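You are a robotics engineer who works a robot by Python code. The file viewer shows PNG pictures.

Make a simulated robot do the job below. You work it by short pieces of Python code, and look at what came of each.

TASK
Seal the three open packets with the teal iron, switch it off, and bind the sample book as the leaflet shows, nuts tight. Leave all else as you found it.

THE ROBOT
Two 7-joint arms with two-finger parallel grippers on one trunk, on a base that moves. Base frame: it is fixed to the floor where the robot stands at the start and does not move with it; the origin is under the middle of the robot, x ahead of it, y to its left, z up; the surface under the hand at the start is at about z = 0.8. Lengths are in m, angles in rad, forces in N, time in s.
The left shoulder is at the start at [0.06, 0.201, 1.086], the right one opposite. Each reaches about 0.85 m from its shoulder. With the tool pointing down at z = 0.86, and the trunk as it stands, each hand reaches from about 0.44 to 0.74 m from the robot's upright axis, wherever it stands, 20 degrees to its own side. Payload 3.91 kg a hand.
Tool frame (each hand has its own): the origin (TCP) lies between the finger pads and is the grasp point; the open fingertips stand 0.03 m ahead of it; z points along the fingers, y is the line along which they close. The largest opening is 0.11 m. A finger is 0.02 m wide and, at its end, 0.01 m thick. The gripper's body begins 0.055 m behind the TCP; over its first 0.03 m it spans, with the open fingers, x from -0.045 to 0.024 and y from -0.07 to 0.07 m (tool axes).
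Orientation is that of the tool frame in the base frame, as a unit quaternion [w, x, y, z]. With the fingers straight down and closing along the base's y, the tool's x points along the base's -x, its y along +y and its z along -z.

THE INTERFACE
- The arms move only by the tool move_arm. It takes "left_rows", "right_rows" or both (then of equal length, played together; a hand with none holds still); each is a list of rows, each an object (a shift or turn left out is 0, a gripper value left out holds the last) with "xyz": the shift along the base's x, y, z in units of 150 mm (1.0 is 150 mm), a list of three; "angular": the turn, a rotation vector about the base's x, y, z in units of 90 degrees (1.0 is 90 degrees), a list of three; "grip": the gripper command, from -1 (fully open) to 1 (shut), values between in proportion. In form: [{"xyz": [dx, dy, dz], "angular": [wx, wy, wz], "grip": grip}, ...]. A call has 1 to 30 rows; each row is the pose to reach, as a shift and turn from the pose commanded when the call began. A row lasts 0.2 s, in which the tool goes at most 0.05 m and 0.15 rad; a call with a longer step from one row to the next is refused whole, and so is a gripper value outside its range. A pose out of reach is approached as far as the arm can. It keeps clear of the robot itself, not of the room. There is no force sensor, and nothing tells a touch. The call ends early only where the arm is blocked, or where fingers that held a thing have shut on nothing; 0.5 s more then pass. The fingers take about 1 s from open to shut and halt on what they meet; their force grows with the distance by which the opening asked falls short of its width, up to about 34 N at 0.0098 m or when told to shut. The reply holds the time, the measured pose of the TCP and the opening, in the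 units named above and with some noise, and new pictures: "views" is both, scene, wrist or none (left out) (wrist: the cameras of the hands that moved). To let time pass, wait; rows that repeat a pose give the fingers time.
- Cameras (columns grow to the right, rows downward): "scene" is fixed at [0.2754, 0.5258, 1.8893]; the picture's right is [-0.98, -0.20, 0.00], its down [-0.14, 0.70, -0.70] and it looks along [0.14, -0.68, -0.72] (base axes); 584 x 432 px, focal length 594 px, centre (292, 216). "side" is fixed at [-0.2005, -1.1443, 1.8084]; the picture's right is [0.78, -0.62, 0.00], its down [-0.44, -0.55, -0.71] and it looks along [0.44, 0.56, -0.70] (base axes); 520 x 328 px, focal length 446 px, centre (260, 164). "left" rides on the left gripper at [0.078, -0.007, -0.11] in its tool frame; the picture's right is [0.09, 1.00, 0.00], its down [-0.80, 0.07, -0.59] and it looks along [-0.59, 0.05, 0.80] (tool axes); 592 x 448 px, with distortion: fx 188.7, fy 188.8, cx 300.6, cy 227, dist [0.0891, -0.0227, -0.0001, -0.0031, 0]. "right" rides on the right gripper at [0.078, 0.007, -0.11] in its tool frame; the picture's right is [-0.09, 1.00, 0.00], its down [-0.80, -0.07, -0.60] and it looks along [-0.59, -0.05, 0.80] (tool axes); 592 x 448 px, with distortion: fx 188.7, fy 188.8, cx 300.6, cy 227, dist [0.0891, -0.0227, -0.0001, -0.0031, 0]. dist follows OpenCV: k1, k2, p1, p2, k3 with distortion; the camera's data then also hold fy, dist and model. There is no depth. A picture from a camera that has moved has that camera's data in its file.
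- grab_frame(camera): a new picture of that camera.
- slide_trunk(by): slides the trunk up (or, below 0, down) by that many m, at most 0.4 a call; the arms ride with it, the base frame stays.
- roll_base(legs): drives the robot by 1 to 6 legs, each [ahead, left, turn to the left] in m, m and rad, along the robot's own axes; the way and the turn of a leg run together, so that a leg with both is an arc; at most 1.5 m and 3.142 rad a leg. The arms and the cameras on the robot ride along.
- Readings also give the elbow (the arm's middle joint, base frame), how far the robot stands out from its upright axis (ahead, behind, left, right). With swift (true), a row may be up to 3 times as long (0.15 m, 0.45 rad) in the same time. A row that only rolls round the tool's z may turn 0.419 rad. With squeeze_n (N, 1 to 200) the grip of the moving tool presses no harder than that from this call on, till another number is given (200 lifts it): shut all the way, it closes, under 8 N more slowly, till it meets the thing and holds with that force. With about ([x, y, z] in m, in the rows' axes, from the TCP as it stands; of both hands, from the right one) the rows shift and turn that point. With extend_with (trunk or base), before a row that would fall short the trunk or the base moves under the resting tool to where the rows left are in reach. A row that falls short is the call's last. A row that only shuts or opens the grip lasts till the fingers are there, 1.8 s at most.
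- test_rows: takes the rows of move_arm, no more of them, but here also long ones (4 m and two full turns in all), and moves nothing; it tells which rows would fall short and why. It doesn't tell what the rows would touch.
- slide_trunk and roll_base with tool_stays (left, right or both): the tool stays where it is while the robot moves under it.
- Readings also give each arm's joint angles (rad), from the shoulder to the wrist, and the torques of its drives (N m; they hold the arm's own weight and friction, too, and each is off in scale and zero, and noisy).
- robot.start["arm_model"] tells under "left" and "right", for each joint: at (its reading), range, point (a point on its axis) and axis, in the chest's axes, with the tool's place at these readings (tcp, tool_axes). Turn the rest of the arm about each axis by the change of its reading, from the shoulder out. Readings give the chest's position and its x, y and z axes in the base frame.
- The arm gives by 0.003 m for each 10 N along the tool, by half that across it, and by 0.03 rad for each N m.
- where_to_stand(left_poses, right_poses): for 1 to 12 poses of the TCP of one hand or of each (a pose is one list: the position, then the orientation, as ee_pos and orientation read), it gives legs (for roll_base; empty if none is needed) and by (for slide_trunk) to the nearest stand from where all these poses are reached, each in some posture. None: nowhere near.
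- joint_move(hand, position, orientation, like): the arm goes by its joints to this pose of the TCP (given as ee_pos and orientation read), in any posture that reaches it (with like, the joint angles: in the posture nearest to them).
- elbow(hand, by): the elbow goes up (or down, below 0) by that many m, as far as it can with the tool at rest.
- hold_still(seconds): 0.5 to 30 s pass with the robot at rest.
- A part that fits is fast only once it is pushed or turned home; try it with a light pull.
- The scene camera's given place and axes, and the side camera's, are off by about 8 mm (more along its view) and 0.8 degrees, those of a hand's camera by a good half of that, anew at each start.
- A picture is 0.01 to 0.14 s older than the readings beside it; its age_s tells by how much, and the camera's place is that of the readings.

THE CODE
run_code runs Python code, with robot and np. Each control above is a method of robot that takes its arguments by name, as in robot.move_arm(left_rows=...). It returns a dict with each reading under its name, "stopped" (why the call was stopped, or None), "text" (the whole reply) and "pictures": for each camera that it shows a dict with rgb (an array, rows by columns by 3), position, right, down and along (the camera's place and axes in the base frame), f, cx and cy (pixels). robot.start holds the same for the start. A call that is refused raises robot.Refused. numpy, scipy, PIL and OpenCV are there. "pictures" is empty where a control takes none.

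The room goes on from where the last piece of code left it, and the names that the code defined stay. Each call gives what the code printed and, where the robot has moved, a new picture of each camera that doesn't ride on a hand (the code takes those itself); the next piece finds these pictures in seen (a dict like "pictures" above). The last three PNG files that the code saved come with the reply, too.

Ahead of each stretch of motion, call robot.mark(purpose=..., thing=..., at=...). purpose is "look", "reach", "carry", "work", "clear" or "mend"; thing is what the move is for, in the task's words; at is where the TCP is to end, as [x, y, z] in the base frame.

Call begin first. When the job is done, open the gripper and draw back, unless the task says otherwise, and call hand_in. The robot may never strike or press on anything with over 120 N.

Request:
begin()

```text
The code runs in /workdir/runs/start0.
time: 0.0
left_ee_pos: [0.3742, -0.0531, 1.0514]
left_orientation: [-0.002, 0.001, 1.0, 0.001]
left_gripper_width: 0.11
left_joint angles: [-0.888, 0.593, -0.175, 1.698, -0.182, 1.093, 0.833]
left_joint torques: [-3.65, -10.29, 1.18, -5.22, 0.01, -0.02, 0.02]
left_elbow: [0.1777, 0.1615, 1.3976]
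right_ee_pos: [0.3232, -0.3515, 1.0379]
right_orientation: [-0.002, 0.0, 1.0, 0.001]
right_gripper_width: 0.11
right_joint angles: [0.25, -0.033, -0.045, 2.063, -0.396, 1.035, -0.105]
right_joint torques: [-1.58, -5.99, 1.66, -5.35, 0.0, 0.01, 0.07]
right_elbow: [0.0472, -0.3143, 1.4053]
trunk travel left (down, up): [-0.53, 0.06]
robot x, y, heading: [-0.0027, -0.0019, -0.002]
stands out: [0.428, 0.287, 0.292, 0.421]
chest position: [0.0059, -0.007, 1.0869]
chest axes: [[1.0, 0.0, -0.0062], [0.0, 1.0, 0.006], [0.0062, -0.006, 1.0]]
at 0 s; pictures: scene, side
```

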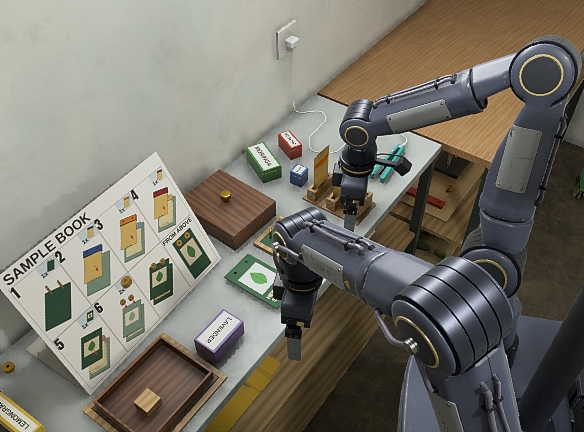

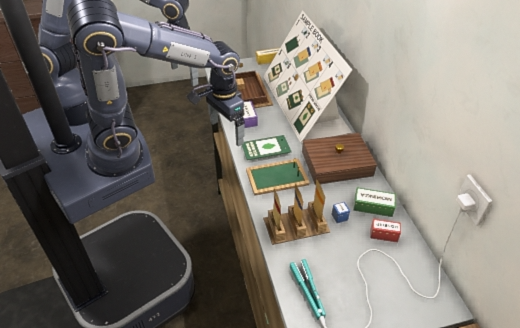

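```python
from PIL import Image
import cv2, json
print(robot.start.keys())
print(robot.start['text'])
print(robot.start['arm_model'])
def save(p,name,k=3,crop=None):
    im=Image.fromarray(np.asarray(p['rgb']).astype(np.uint8))
    if crop: im=im.crop(crop)
    im=im.resize((int(im.width*k),int(im.height*k)),Image.LANCZOS); im.save(name)
def grab(c):
    r=robot.grab_frame(camera=c); return r['pictures'][c]
P={c:grab(c) for c in ['scene','side','left','right']}
for c in P: print(c,{k:v for k,v in P[c].items() if k!='rgb'})
save(P['scene'],'a.png',2.5);save(P['left'],'b.png',2.5);save(P['right'],'c.png',2.5)
```

```text
dict_keys(['stopped', 'text', 'time', 'left_ee_pos', 'left_orientation', 'left_gripper_width', 'left_joint angles', 'left_joint torques', 'left_elbow', 'right_ee_pos', 'right_orientation', 'right_gripper_width', 'right_joint angles', 'right_joint torques', 'right_elbow', 'trunk travel left (down, up)', 'robot x, y, heading', 'stands out', 'chest position', 'chest axes', 'pictures', 'arm_model'])
time: 0.0
left_ee_pos: [0.3742, -0.0531, 1.0514]
left_orientation: [-0.002, 0.001, 1.0, 0.001]
left_gripper_width: 0.11
left_joint angles: [-0.888, 0.593, -0.175, 1.698, -0.182, 1.093, 0.833]
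left_joint torques: [-3.65, -10.29, 1.18, -5.22, 0.01, -0.02, 0.02]
left_elbow: [0.1777, 0.1615, 1.3976]
right_ee_pos: [0.3232, -0.3515, 1.0379]
right_orientation: [-0.002, 0.0, 1.0, 0.001]
right_gripper_width: 0.11
right_joint angles: [0.25, -0.033, -0.045, 2.063, -0.396, 1.035, -0.105]
right_joint torques: [-1.58, -5.99, 1.66, -5.35, 0.0, 0.01, 0.07]
right_elbow: [0.0472, -0.3143, 1.4053]
trunk travel left (down, up): [-0.53, 0.06]
robot x, y, heading: [-0.0027, -0.0019, -0.002]
stands out: [0.428, 0.287, 0.292, 0.421]
chest position: [0.0059, -0.007, 1.0869]
chest axes: [[1.0, 0.0, -0.0062], [0.0, 1.0, 0.006], [0.0062, -0.006, 1.0]]
{'left': {'at': [-0.88802, 0.59289, -0.17506, 1.69908, -0.18082, 1.09327, 0.83252], 'range': [[-2.25147, 2.25147], [-1.46608, 2.05949], [-2.56563, 2.56563], [0.03491, 2.6529], [-2.86234, 2.86234], [-2.00713, 2.00713], [-3.00197, 3.00197]], 'point': [[0.0542, 0.1518, -0.1523], [0.0533, 0.2079, -0.0014], [0.0885, 0.196, 0.093], [0.1706, 0.1682, 0.3131], [0.2307, 0.1021, 0.2686], [0.3586, -0.0383, 0.1741], [0.3594, -0.0391, 0.1041]], 'axis': [[-0.0058, 0.3485, 0.9373], [0.7772, 0.5914, -0.2151], [-0.3469, 0.1173, -0.9306], [0.6738, 0.7213, -0.1602], [-0.6027, 0.662, 0.4456], [0.7397, 0.6729, 0.0008], [-0.0112, 0.0111, 0.9999]], 'slides': [False, False, False, False, False, False, False], 'tcp': [0.3609, -0.0406, -0.0309], 'tool_axes': [[-1.0, 0.0001, -0.0112], [0.0003, 0.9999, -0.0111], [0.0112, -0.0111, -0.9999]]}, 'right': {'at': [0.24993, -0.03368, -0.04485, 2.06298, -0.39706, 1.03585, -0.10472], 'range': [[-2.25147, 2.25147], [-1.46608, 2.05949], [-2.56563, 2.56563], [0.03491, 2.6529], [-2.86234, 2.86234], [-2.00713, 2.00713], [-3.00197, 3.00197]], 'point': [[0.0542, -0.1406, -0.1505], [0.0533, -0.1949, 0.001], [0.0494, -0.2283, 0.0967],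 [0.0403, -0.3062, 0.3199], [0.1263, -0.3157, 0.2701], [0.309, -0.336, 0.1642], [0.3098, -0.3368, 0.0942]], 'axis': [[0.0058, 0.3373, -0.9414], [0.2454, 0.9121, 0.3283], [-0.0385, -0.3292, 0.9435], [0.2886, 0.9003, 0.3259], [0.8614, -0.0955, -0.499], [0.1045, 0.9945, -0.0099], [0.0114, -0.0112, -0.9999]], 'slides': [False, False, False, False, False, False, False], 'tcp': [0.3114, -0.3383, -0.0408], 'tool_axes': [[-0.9999, -0.0001, -0.0114], [0.0, 0.9999, -0.0112], [0.0114, -0.0112, -0.9999]]}}
scene {'position': array([0.2754, 0.5258, 1.8893]), 'right': array([-0.9804, -0.1968,  0.    ]), 'down': array([-0.1408,  0.7017, -0.6984]), 'along': array([ 0.1375, -0.6848, -0.7157]), 'f': 593.5, 'cx': 292.0, 'cy': 216.0, 'age_s': 0.094}
side {'position': array([-0.2005, -1.1443,  1.8084]), 'right': array([ 0.7831, -0.6218,  0.    ]), 'down': array([-0.4353, -0.5482, -0.7142]), 'along': array([ 0.4441,  0.5593, -0.7   ]), 'f': 446.0, 'cx': 260.0, 'cy': 164.0, 'age_s': 0.103}
left {'position': array([ 0.2953, -0.0608,  1.1613]), 'right': array([-0.0876,  0.9961,  0.0012]), 'down': array([0.8019, 0.0699, 0.5934]), 'along': array([ 0.5911,  0.053 , -0.8049]), 'f': 188.7, 'cx': 300.6, 'cy': 227.0, 'fy': 188.8, 'dist': array([ 0.0891, -0.0227, -0.0001, -0.0031,  0.    ]), 'model': 'radial', 'age_s': 0.031}
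right {'position': array([ 0.2462, -0.3427,  1.1481]), 'right': array([8.770e-02, 9.961e-01, 7.000e-04]), 'down': array([ 0.8021, -0.0711,  0.5929]), 'along': array([ 0.5907, -0.0514, -0.8053]), 'f': 188.7, 'cx': 300.6, 'cy': 227.0, 'fy': 188.8, 'dist': array([ 0.0891, -0.0227, -0.0001, -0.0031,  0.    ]), 'model': 'radial', 'age_s': 0.021}
at 0 s; pictures: a.png, b.png, c.png
```

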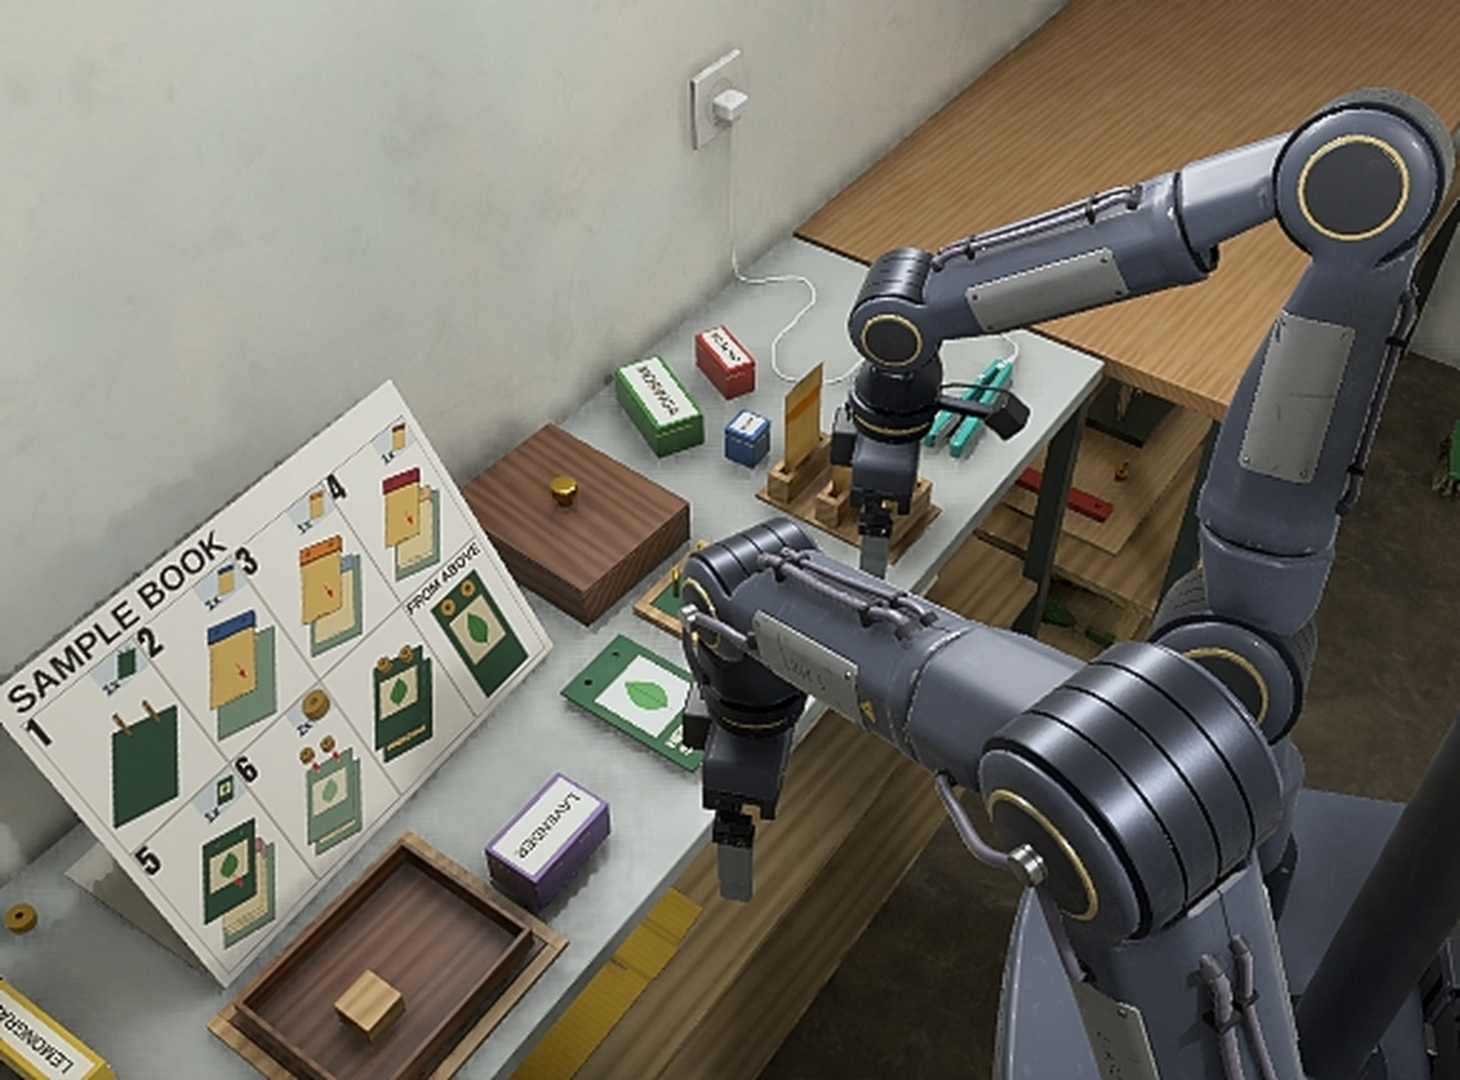

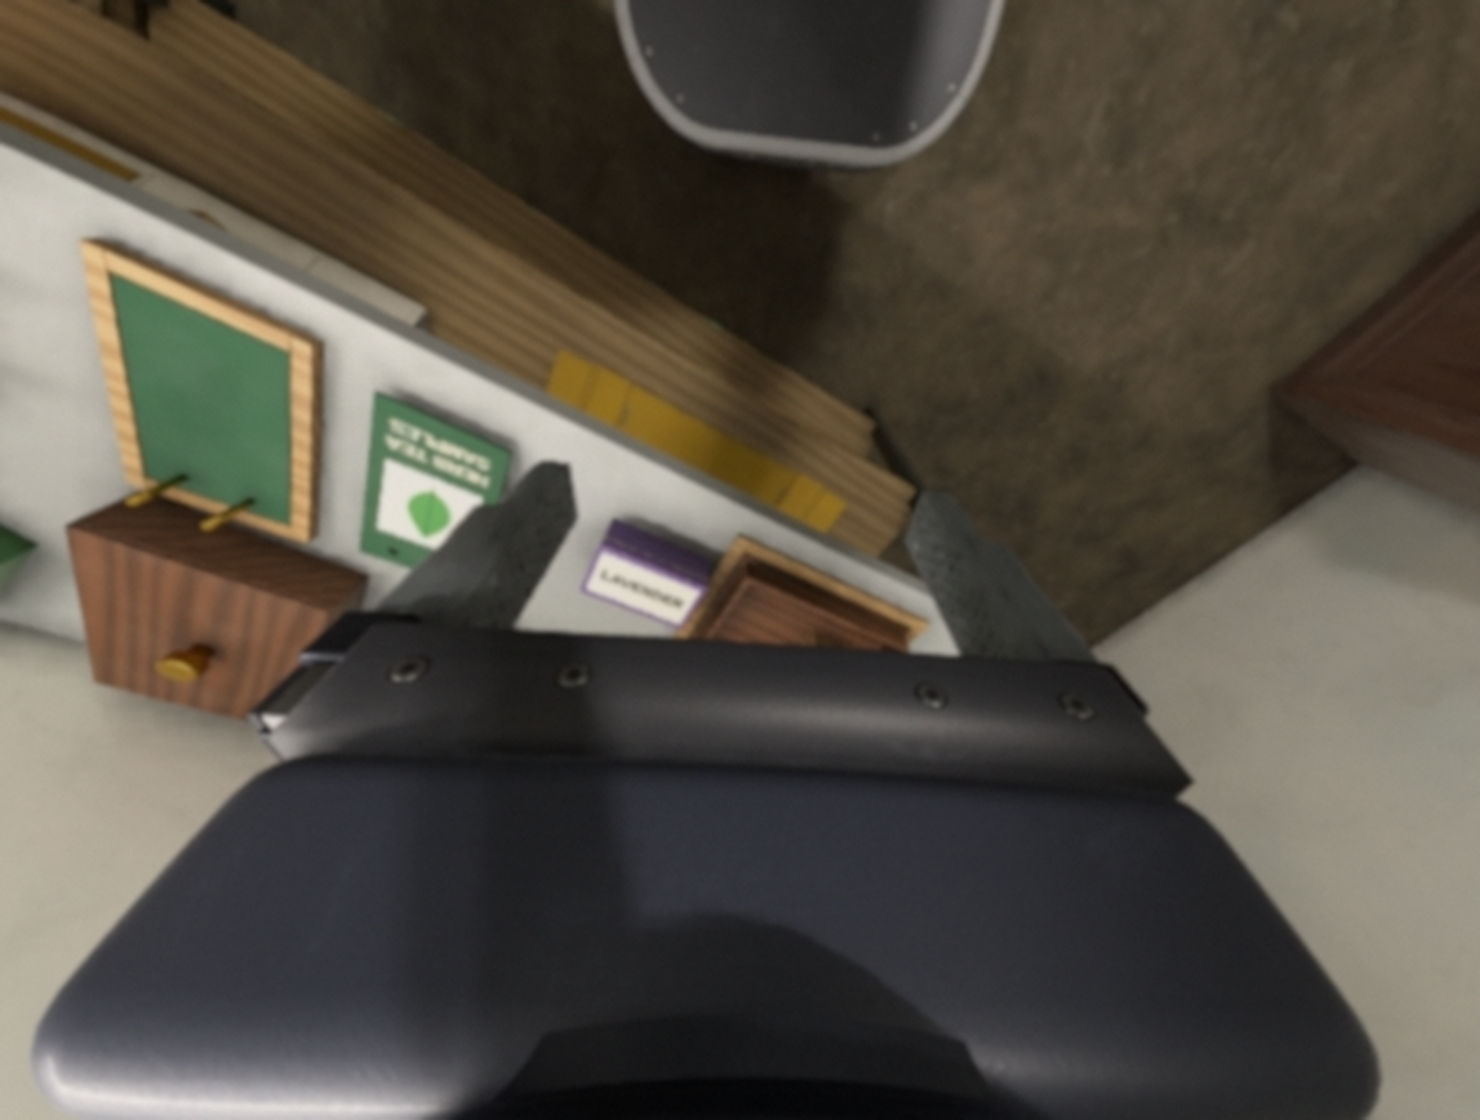

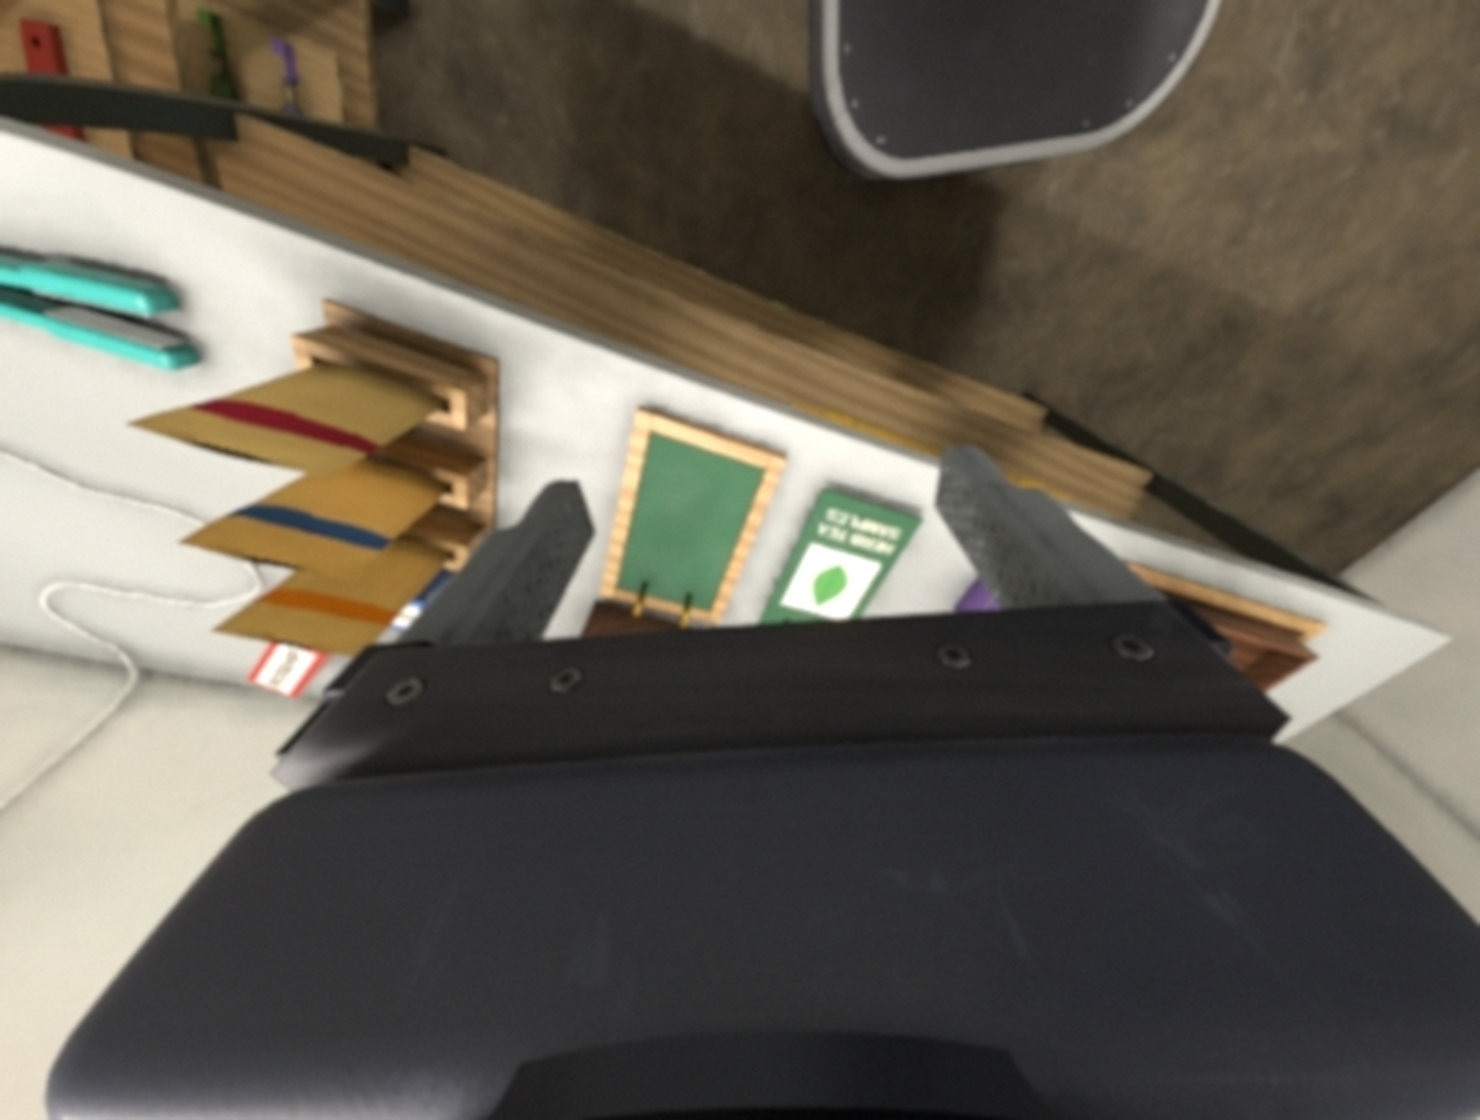

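```python
def avg(c,n=6):
    ps=[grab(c) for i in range(n)]
    p=dict(ps[-1]); p['rgb']=np.mean([np.asarray(q['rgb'],float) for q in ps],0)
    for k in ['position','right','down','along']: p[k]=np.mean([q[k] for q in ps],0)
    return p
P0={c:avg(c,8) for c in ['scene','side','left','right']}
save(P0['scene'],'a.png',6,(0,140,240,400));save(P0['side'],'b.png',4.5,(190,0,520,328));save(P0['side'],'c.png',10,(240,165,390,328))
print(robot.grab_frame(camera='scene')['text'])
```

```text
taken
at 0 s; pictures: a.png, b.png, c.png
```

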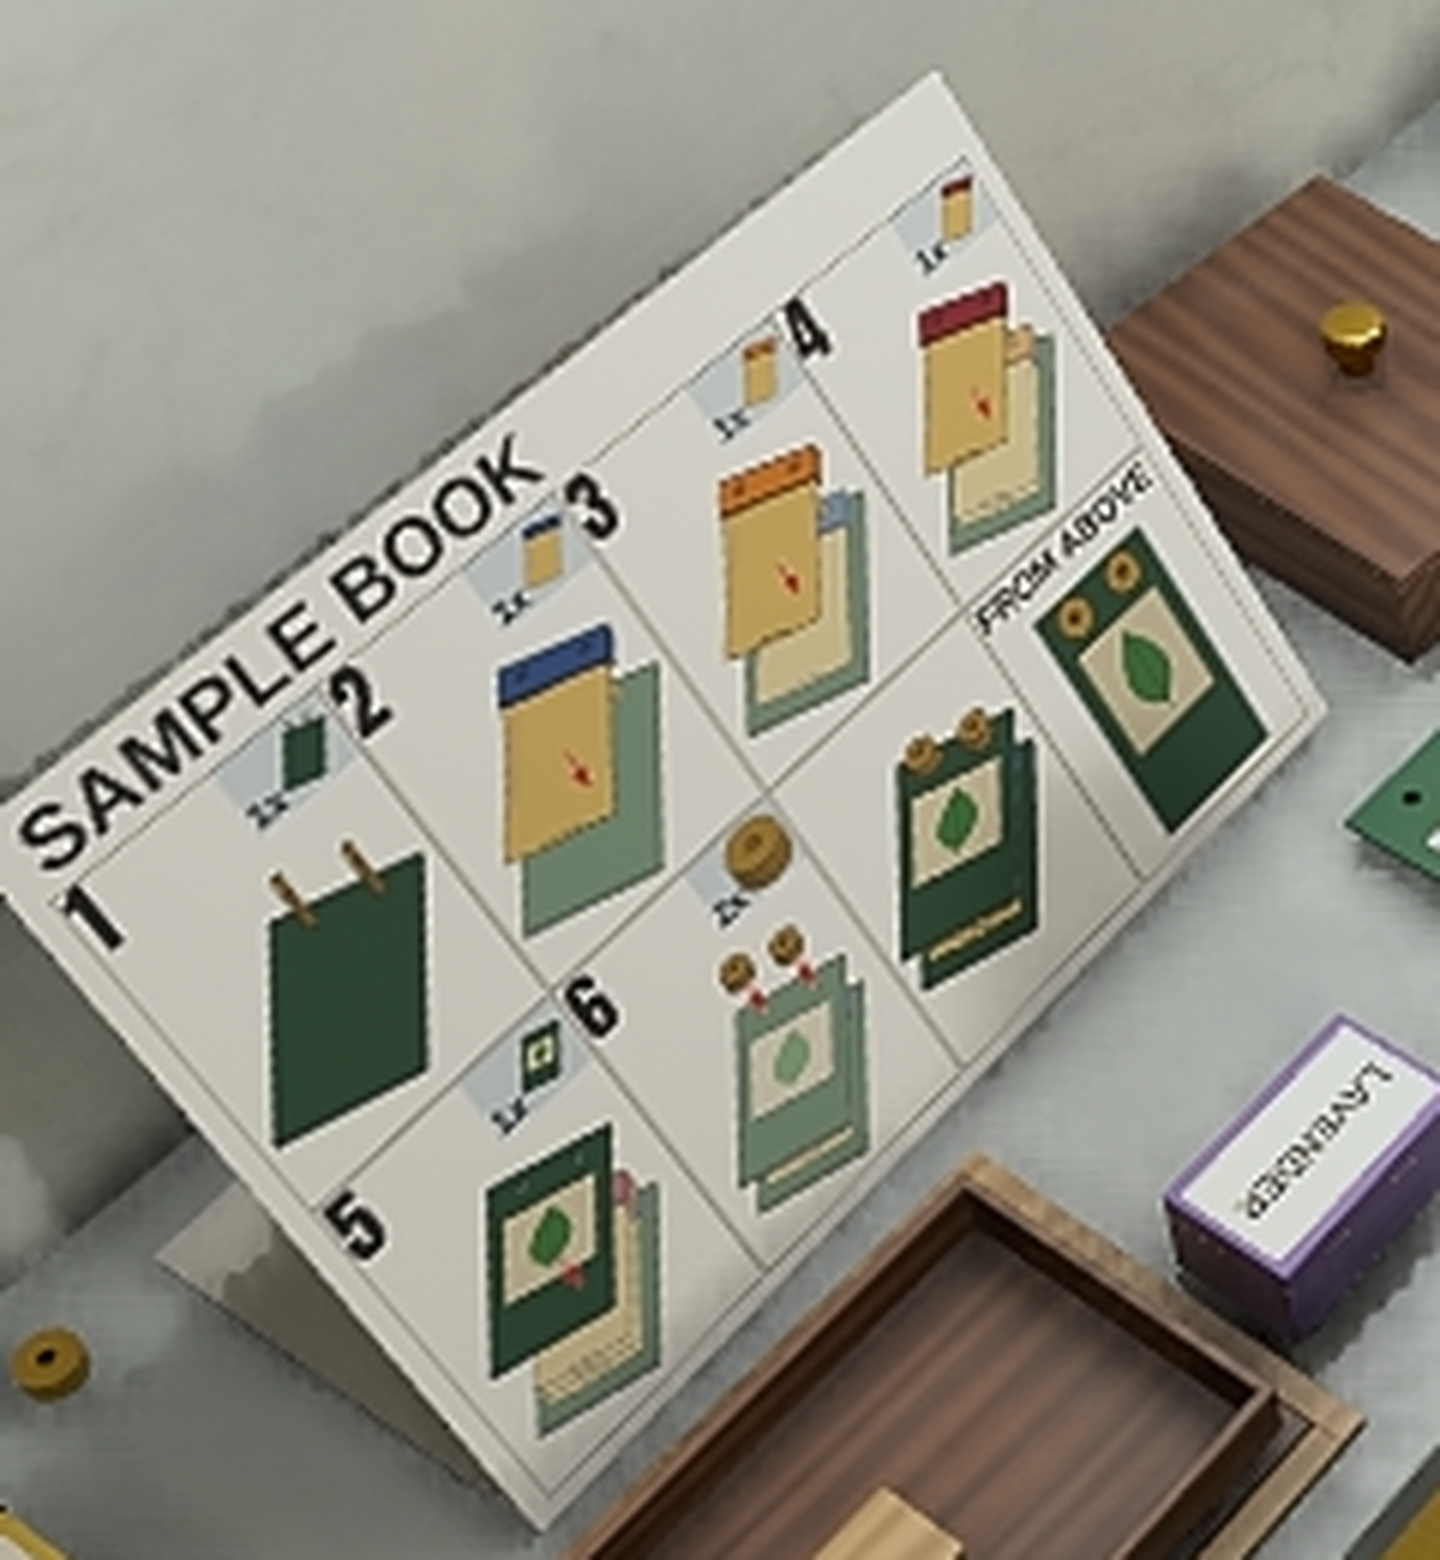

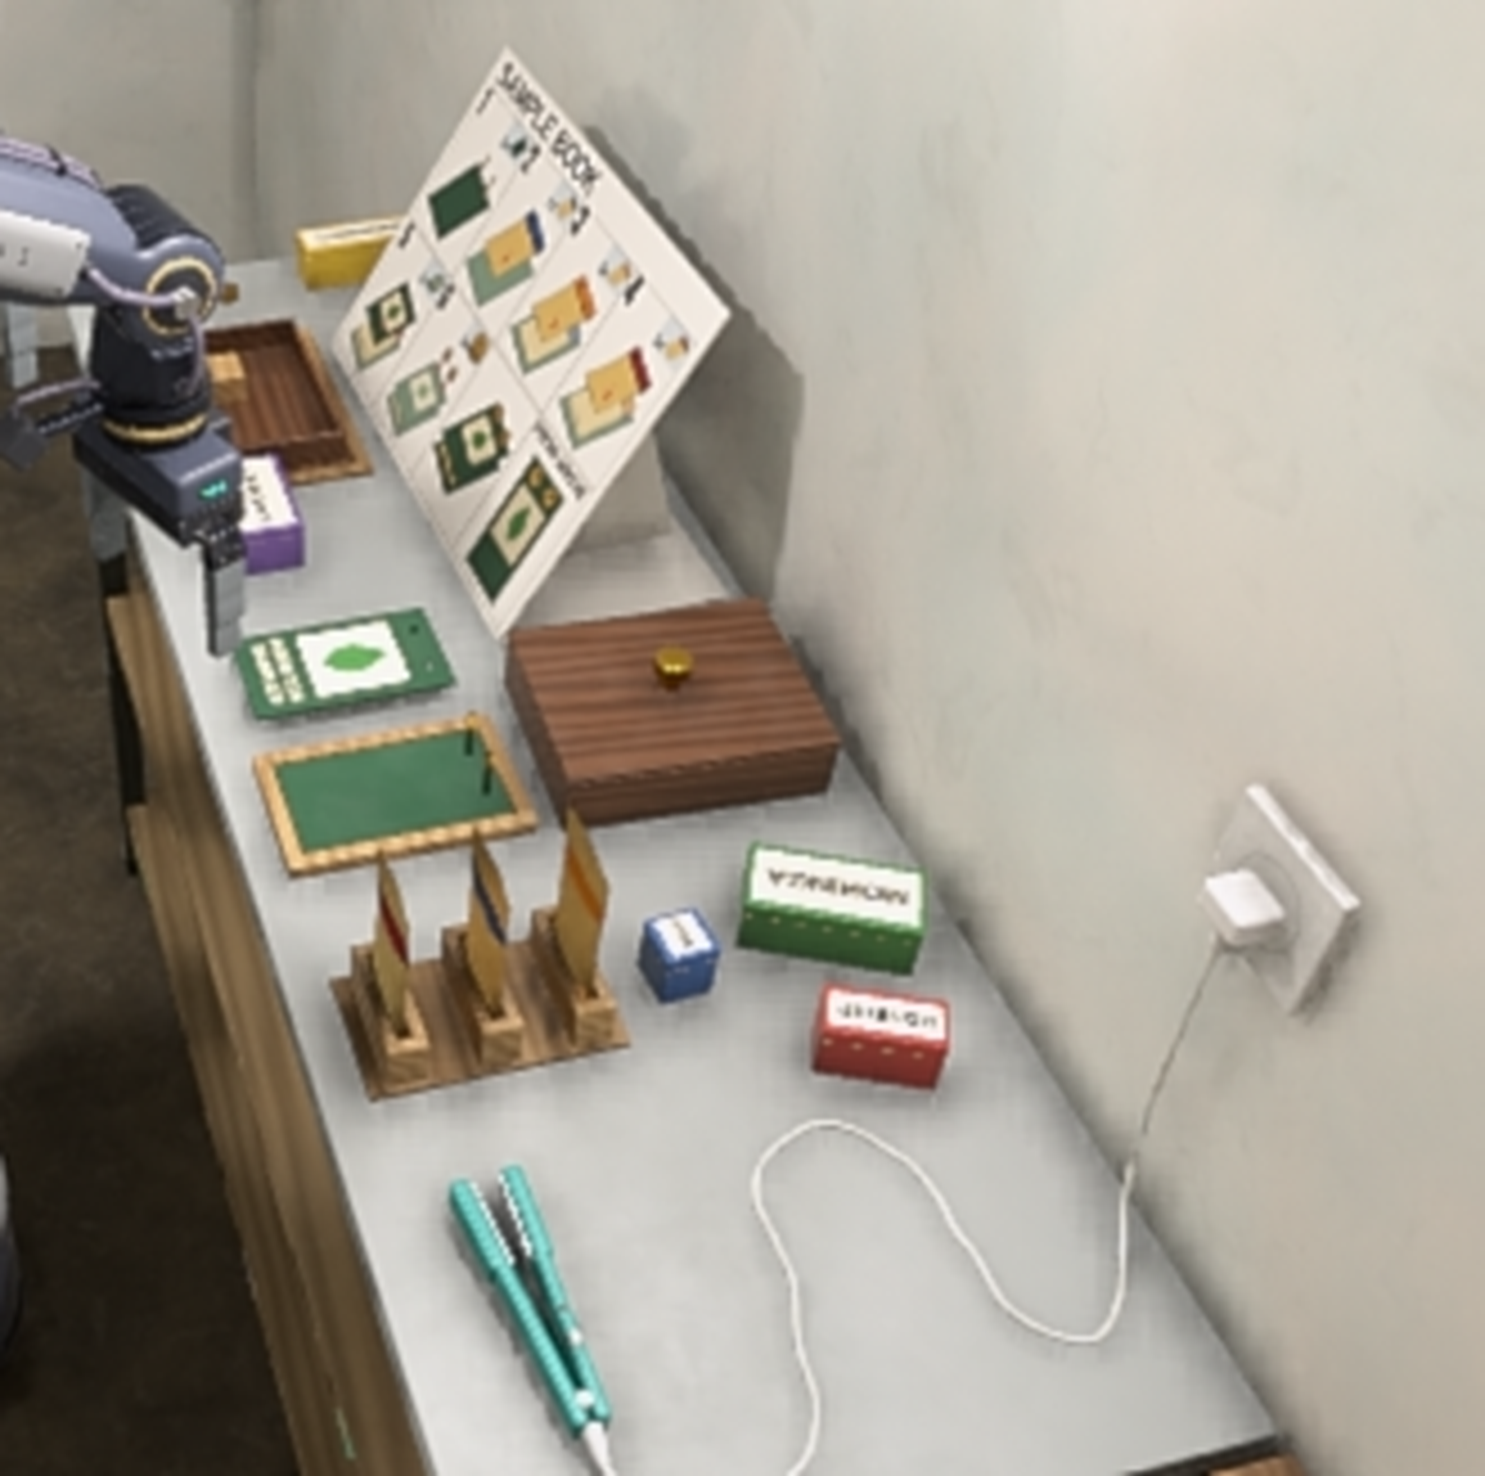

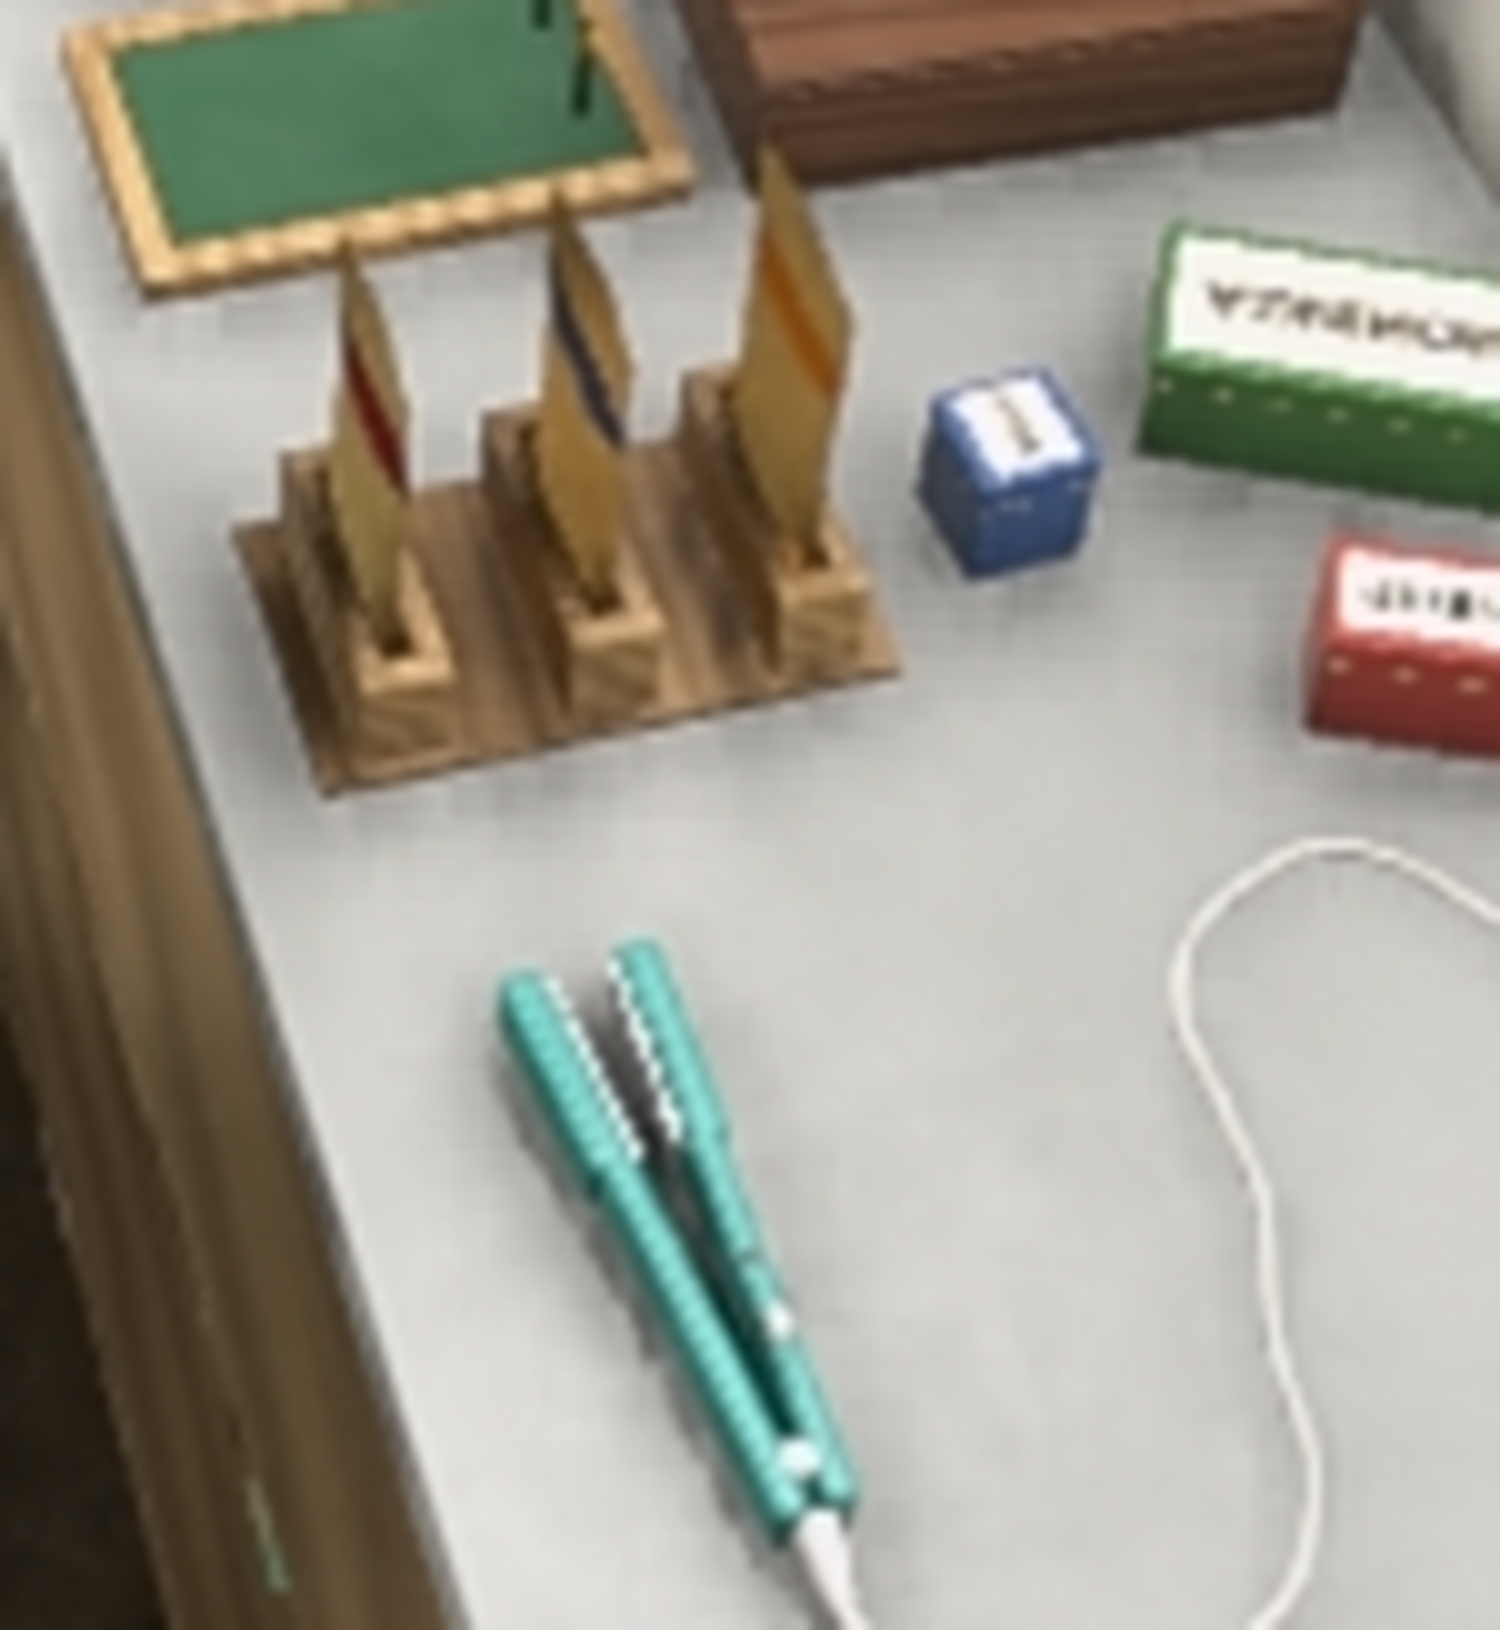

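```python
from scipy.spatial.transform import Rotation as Rot
np.set_printoptions(precision=4,suppress=True,linewidth=150)
def camR(p):
    M=np.array([p['right'],p['down'],p['along']],float); U,S,Vt=np.linalg.svd(M); return U@Vt
def K(p): return np.array([[p['f'],0,p['cx']],[0,p.get('fy',p['f']),p['cy']],[0,0,1.]])
def D(p): return np.array(p.get('dist',np.zeros(5)),float)
def proj(p,X):
    X=np.asarray(X,float); sh=X.shape[:-1]
    c=(X.reshape(-1,3)-p['position'])@camR(p).T
    x=c[:,0]/c[:,2]; y=c[:,1]/c[:,2]; k1,k2,p1,p2,k3=D(p); r2=x*x+y*y
    rad=1+k1*r2+k2*r2*r2+k3*r2**3
    xd=x*rad+2*p1*x*y+p2*(r2+2*x*x); yd=y*rad+p1*(r2+2*y*y)+2*p2*x*y
    u=np.stack([xd*p['f']+p['cx'],yd*p.get('fy',p['f'])+p['cy']],-1)
    u[(c[:,2]<=0)|((r2>4.3)&(k1!=0))]=-1e4
    return u.reshape(sh+(2,))
def ray(p,uv):
    n=cv2.undistortPointsIter(np.array([[uv]],float),K(p),D(p),None,None,(3,200,1e-10))[0,0]
    d=camR(p).T@np.array([n[0],n[1],1]); return d/np.linalg.norm(d)
def onz(p,uv,z):
    d=ray(p,uv); return p['position']+d*(z-p['position'][2])/d[2]
def tri(obs):
    A=np.zeros((3,3));b=np.zeros(3)
    for p,uv in obs:
        d=ray(p,uv);M=np.eye(3)-np.outer(d,d);A+=M;b+=M@p['position']
    X=np.linalg.solve(A,b)
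    return X,[np.round(proj(p,X)-uv,1) for p,uv in obs]
def ortho(p,o,ex,ey,w,h,res,grid=0.05):
    # picture right = ex, down = ey, origin top-left o
    u,v=np.meshgrid(np.arange(int(w/res))*res,np.arange(int(h/res))*res)
    X=np.asarray(o)+u[...,None]*np.asarray(ex)+v[...,None]*np.asarray(ey)
    m=proj(p,X).astype(np.float32)
    return cv2.remap(np.clip(np.asarray(p['rgb']),0,255).astype(np.uint8),m[...,0],m[...,1],cv2.INTER_CUBIC)
def top(p,x0,x1,y0,y1,z,res,grid=0.1):
    im=ortho(p,[x1,y1,z],[0,-1,0],[-1,0,0],y1-y0,x1-x0,res).copy()
    ov=im.copy()
    for x in np.arange(np.ceil(x0/grid)*grid,x1,grid):
        r=int(round((x1-x)/res)); cv2.line(ov,(0,r),(im.shape[1],r),(255,0,255),1); cv2.putText(ov,'%.2f'%x,(2,r-2),0,0.45,(255,0,0),1)
    for y in np.arange(np.ceil(y0/grid)*grid,y1,grid):
        c=int(round((y1-y)/res)); cv2.line(ov,(c,0),(c,im.shape[0]),(255,0,255),1); cv2.putText(ov,'%.2f'%y,(c+2,12),0,0.45,(255,0,0),1)
    return cv2.addWeighted(im,0.4,ov,0.6,0)
a=top(P0['scene'],0.0,1.1,-1.1,0.6,0.8,0.0011);b=top(P0['side'],0.0,1.1,-1.1,0.6,0.8,0.0011);c=top(P0['right'],0.0,1.1,-1.1,0.6,0.8,0.0011)
Image.fromarray(a).save('a.png');Image.fromarray(b).save('b.png');Image.fromarray(c).save('c.png')
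```

```text
at 0 s; pictures: a.png, b.png, c.png
```

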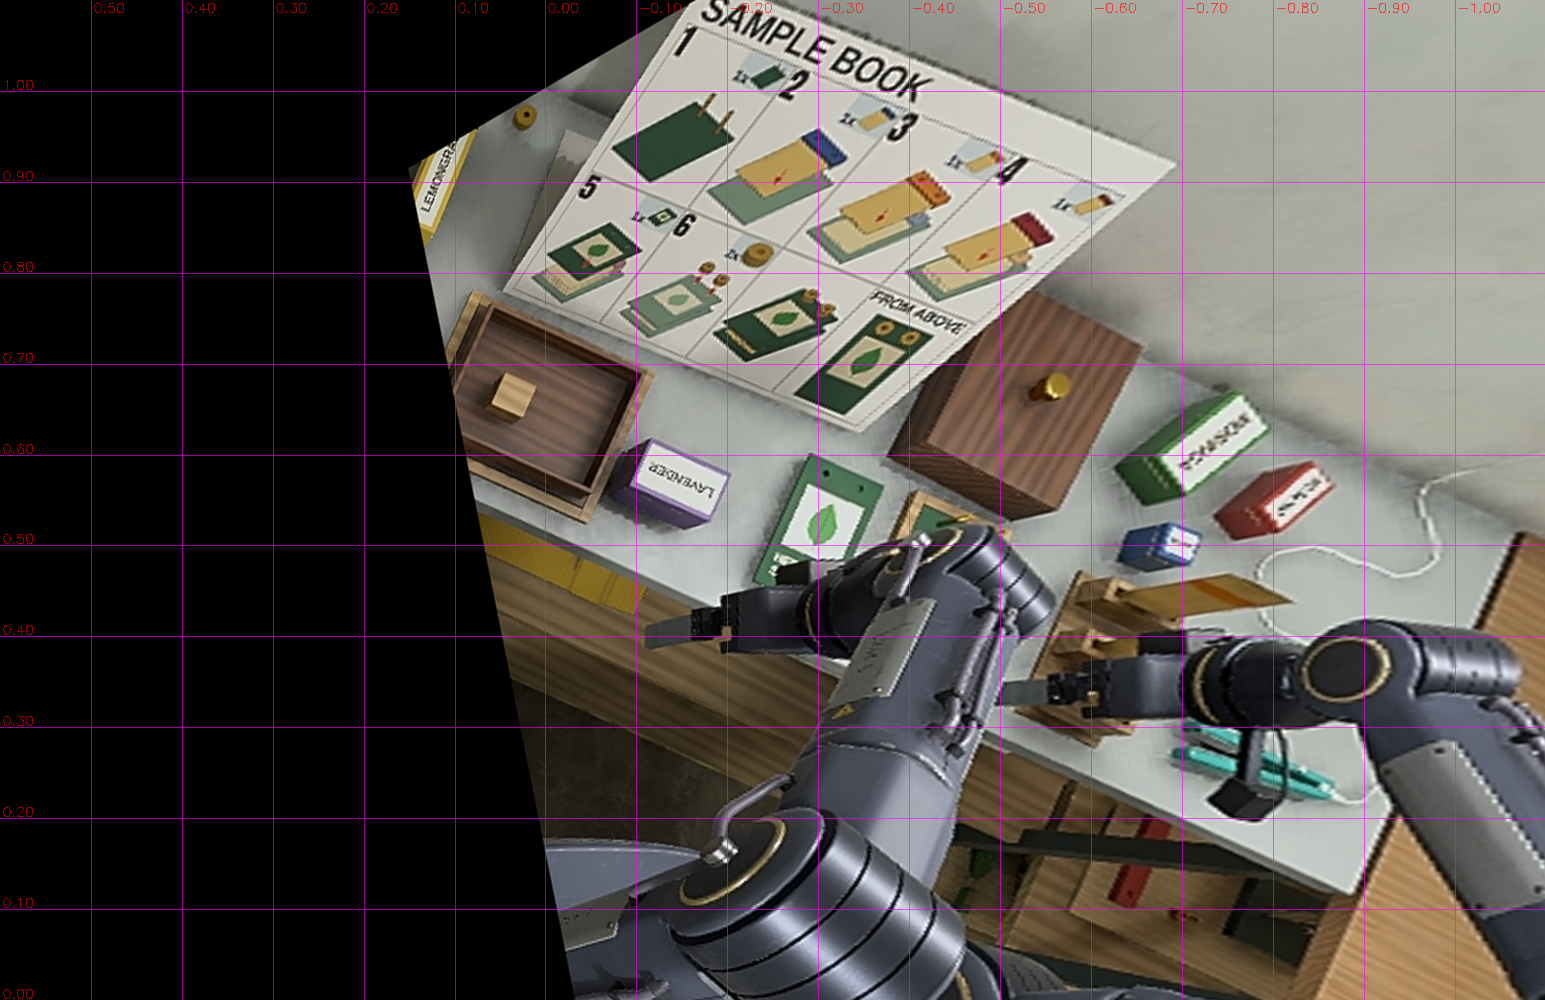

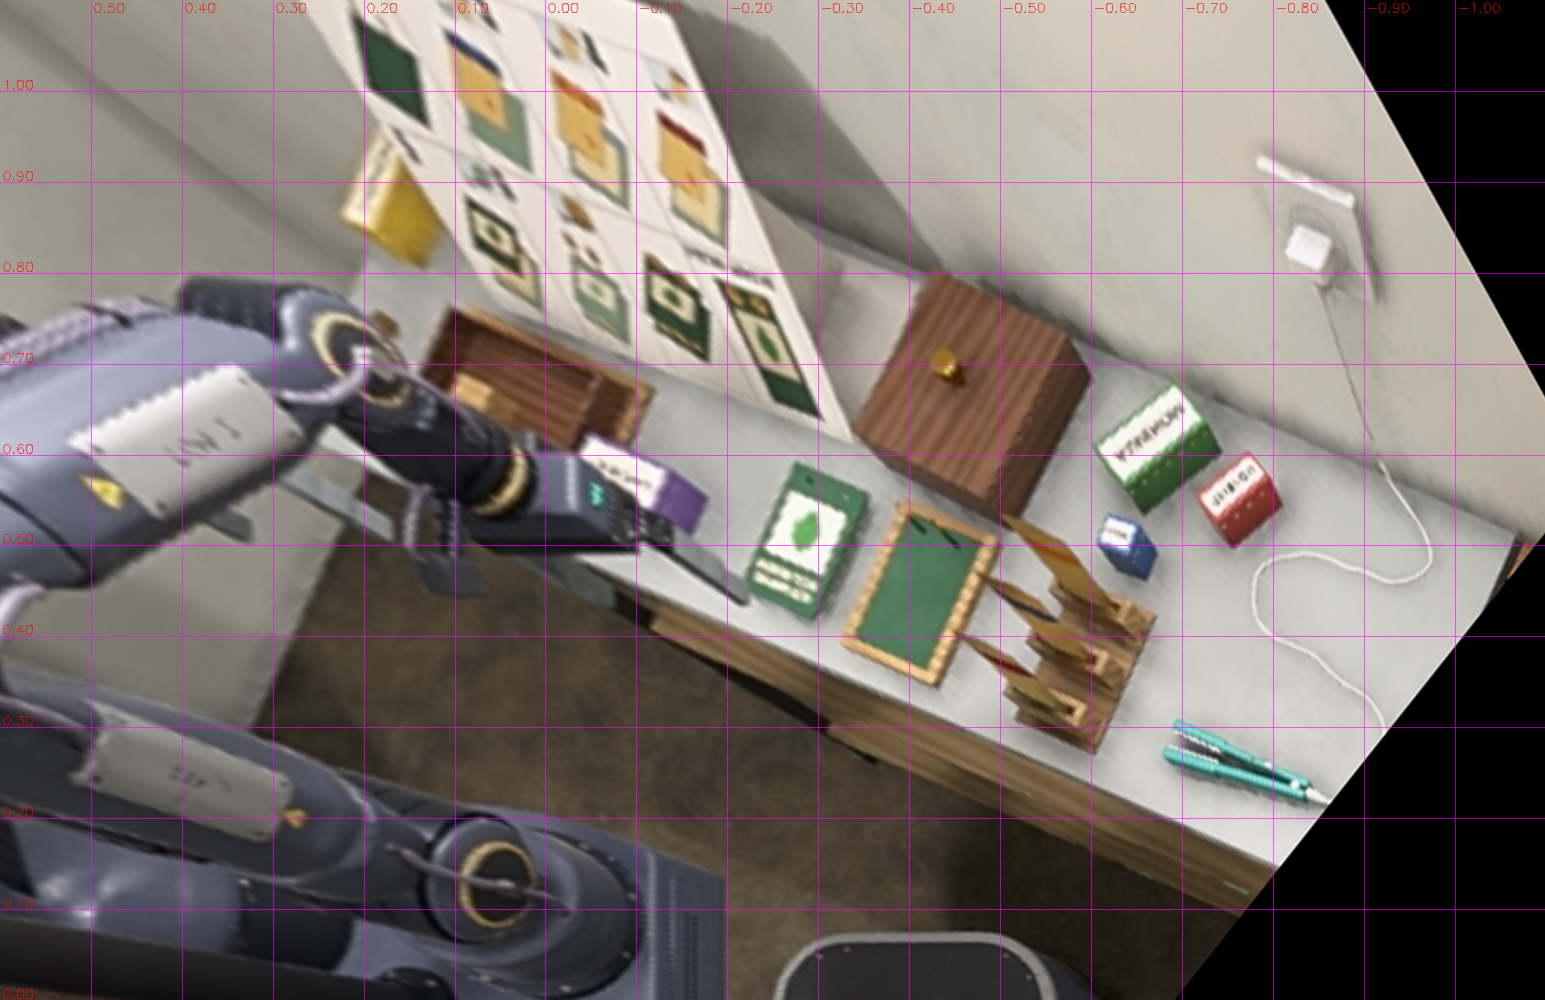

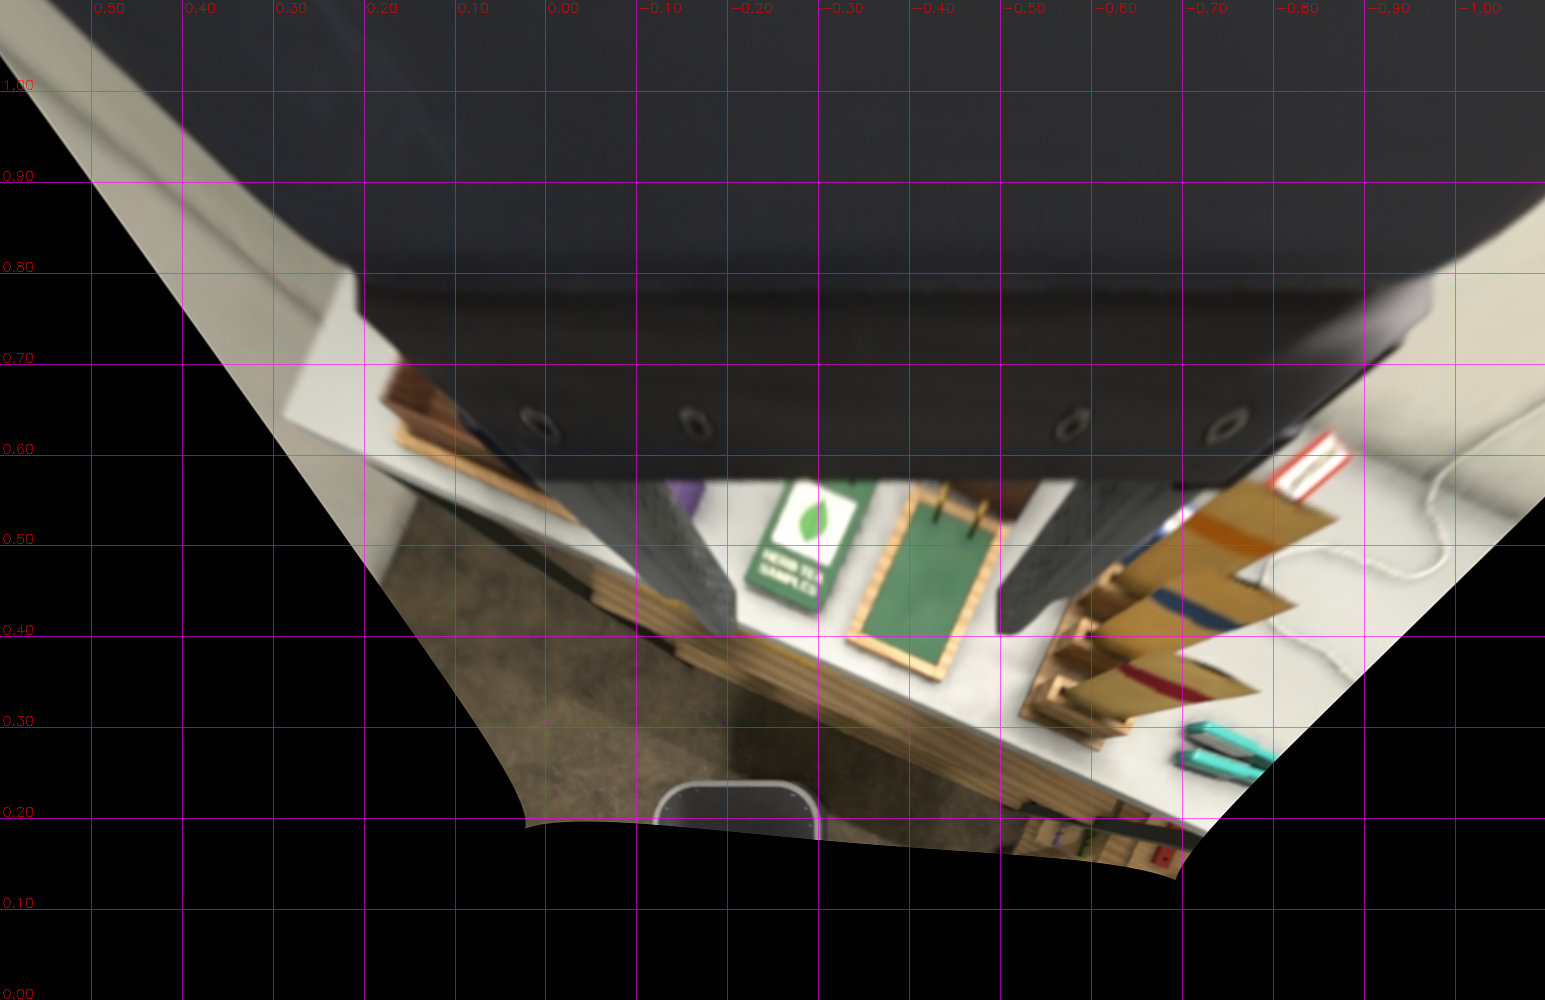

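```python
save(P0['right'],'a.png',6.5,(0,80,230,290));save(P0['scene'],'b.png',10,(280,120,430,250));save(P0['left'],'c.png',6,(0,80,250,300))
```

```text
at 0 s; pictures: a.png, b.png, c.png
```

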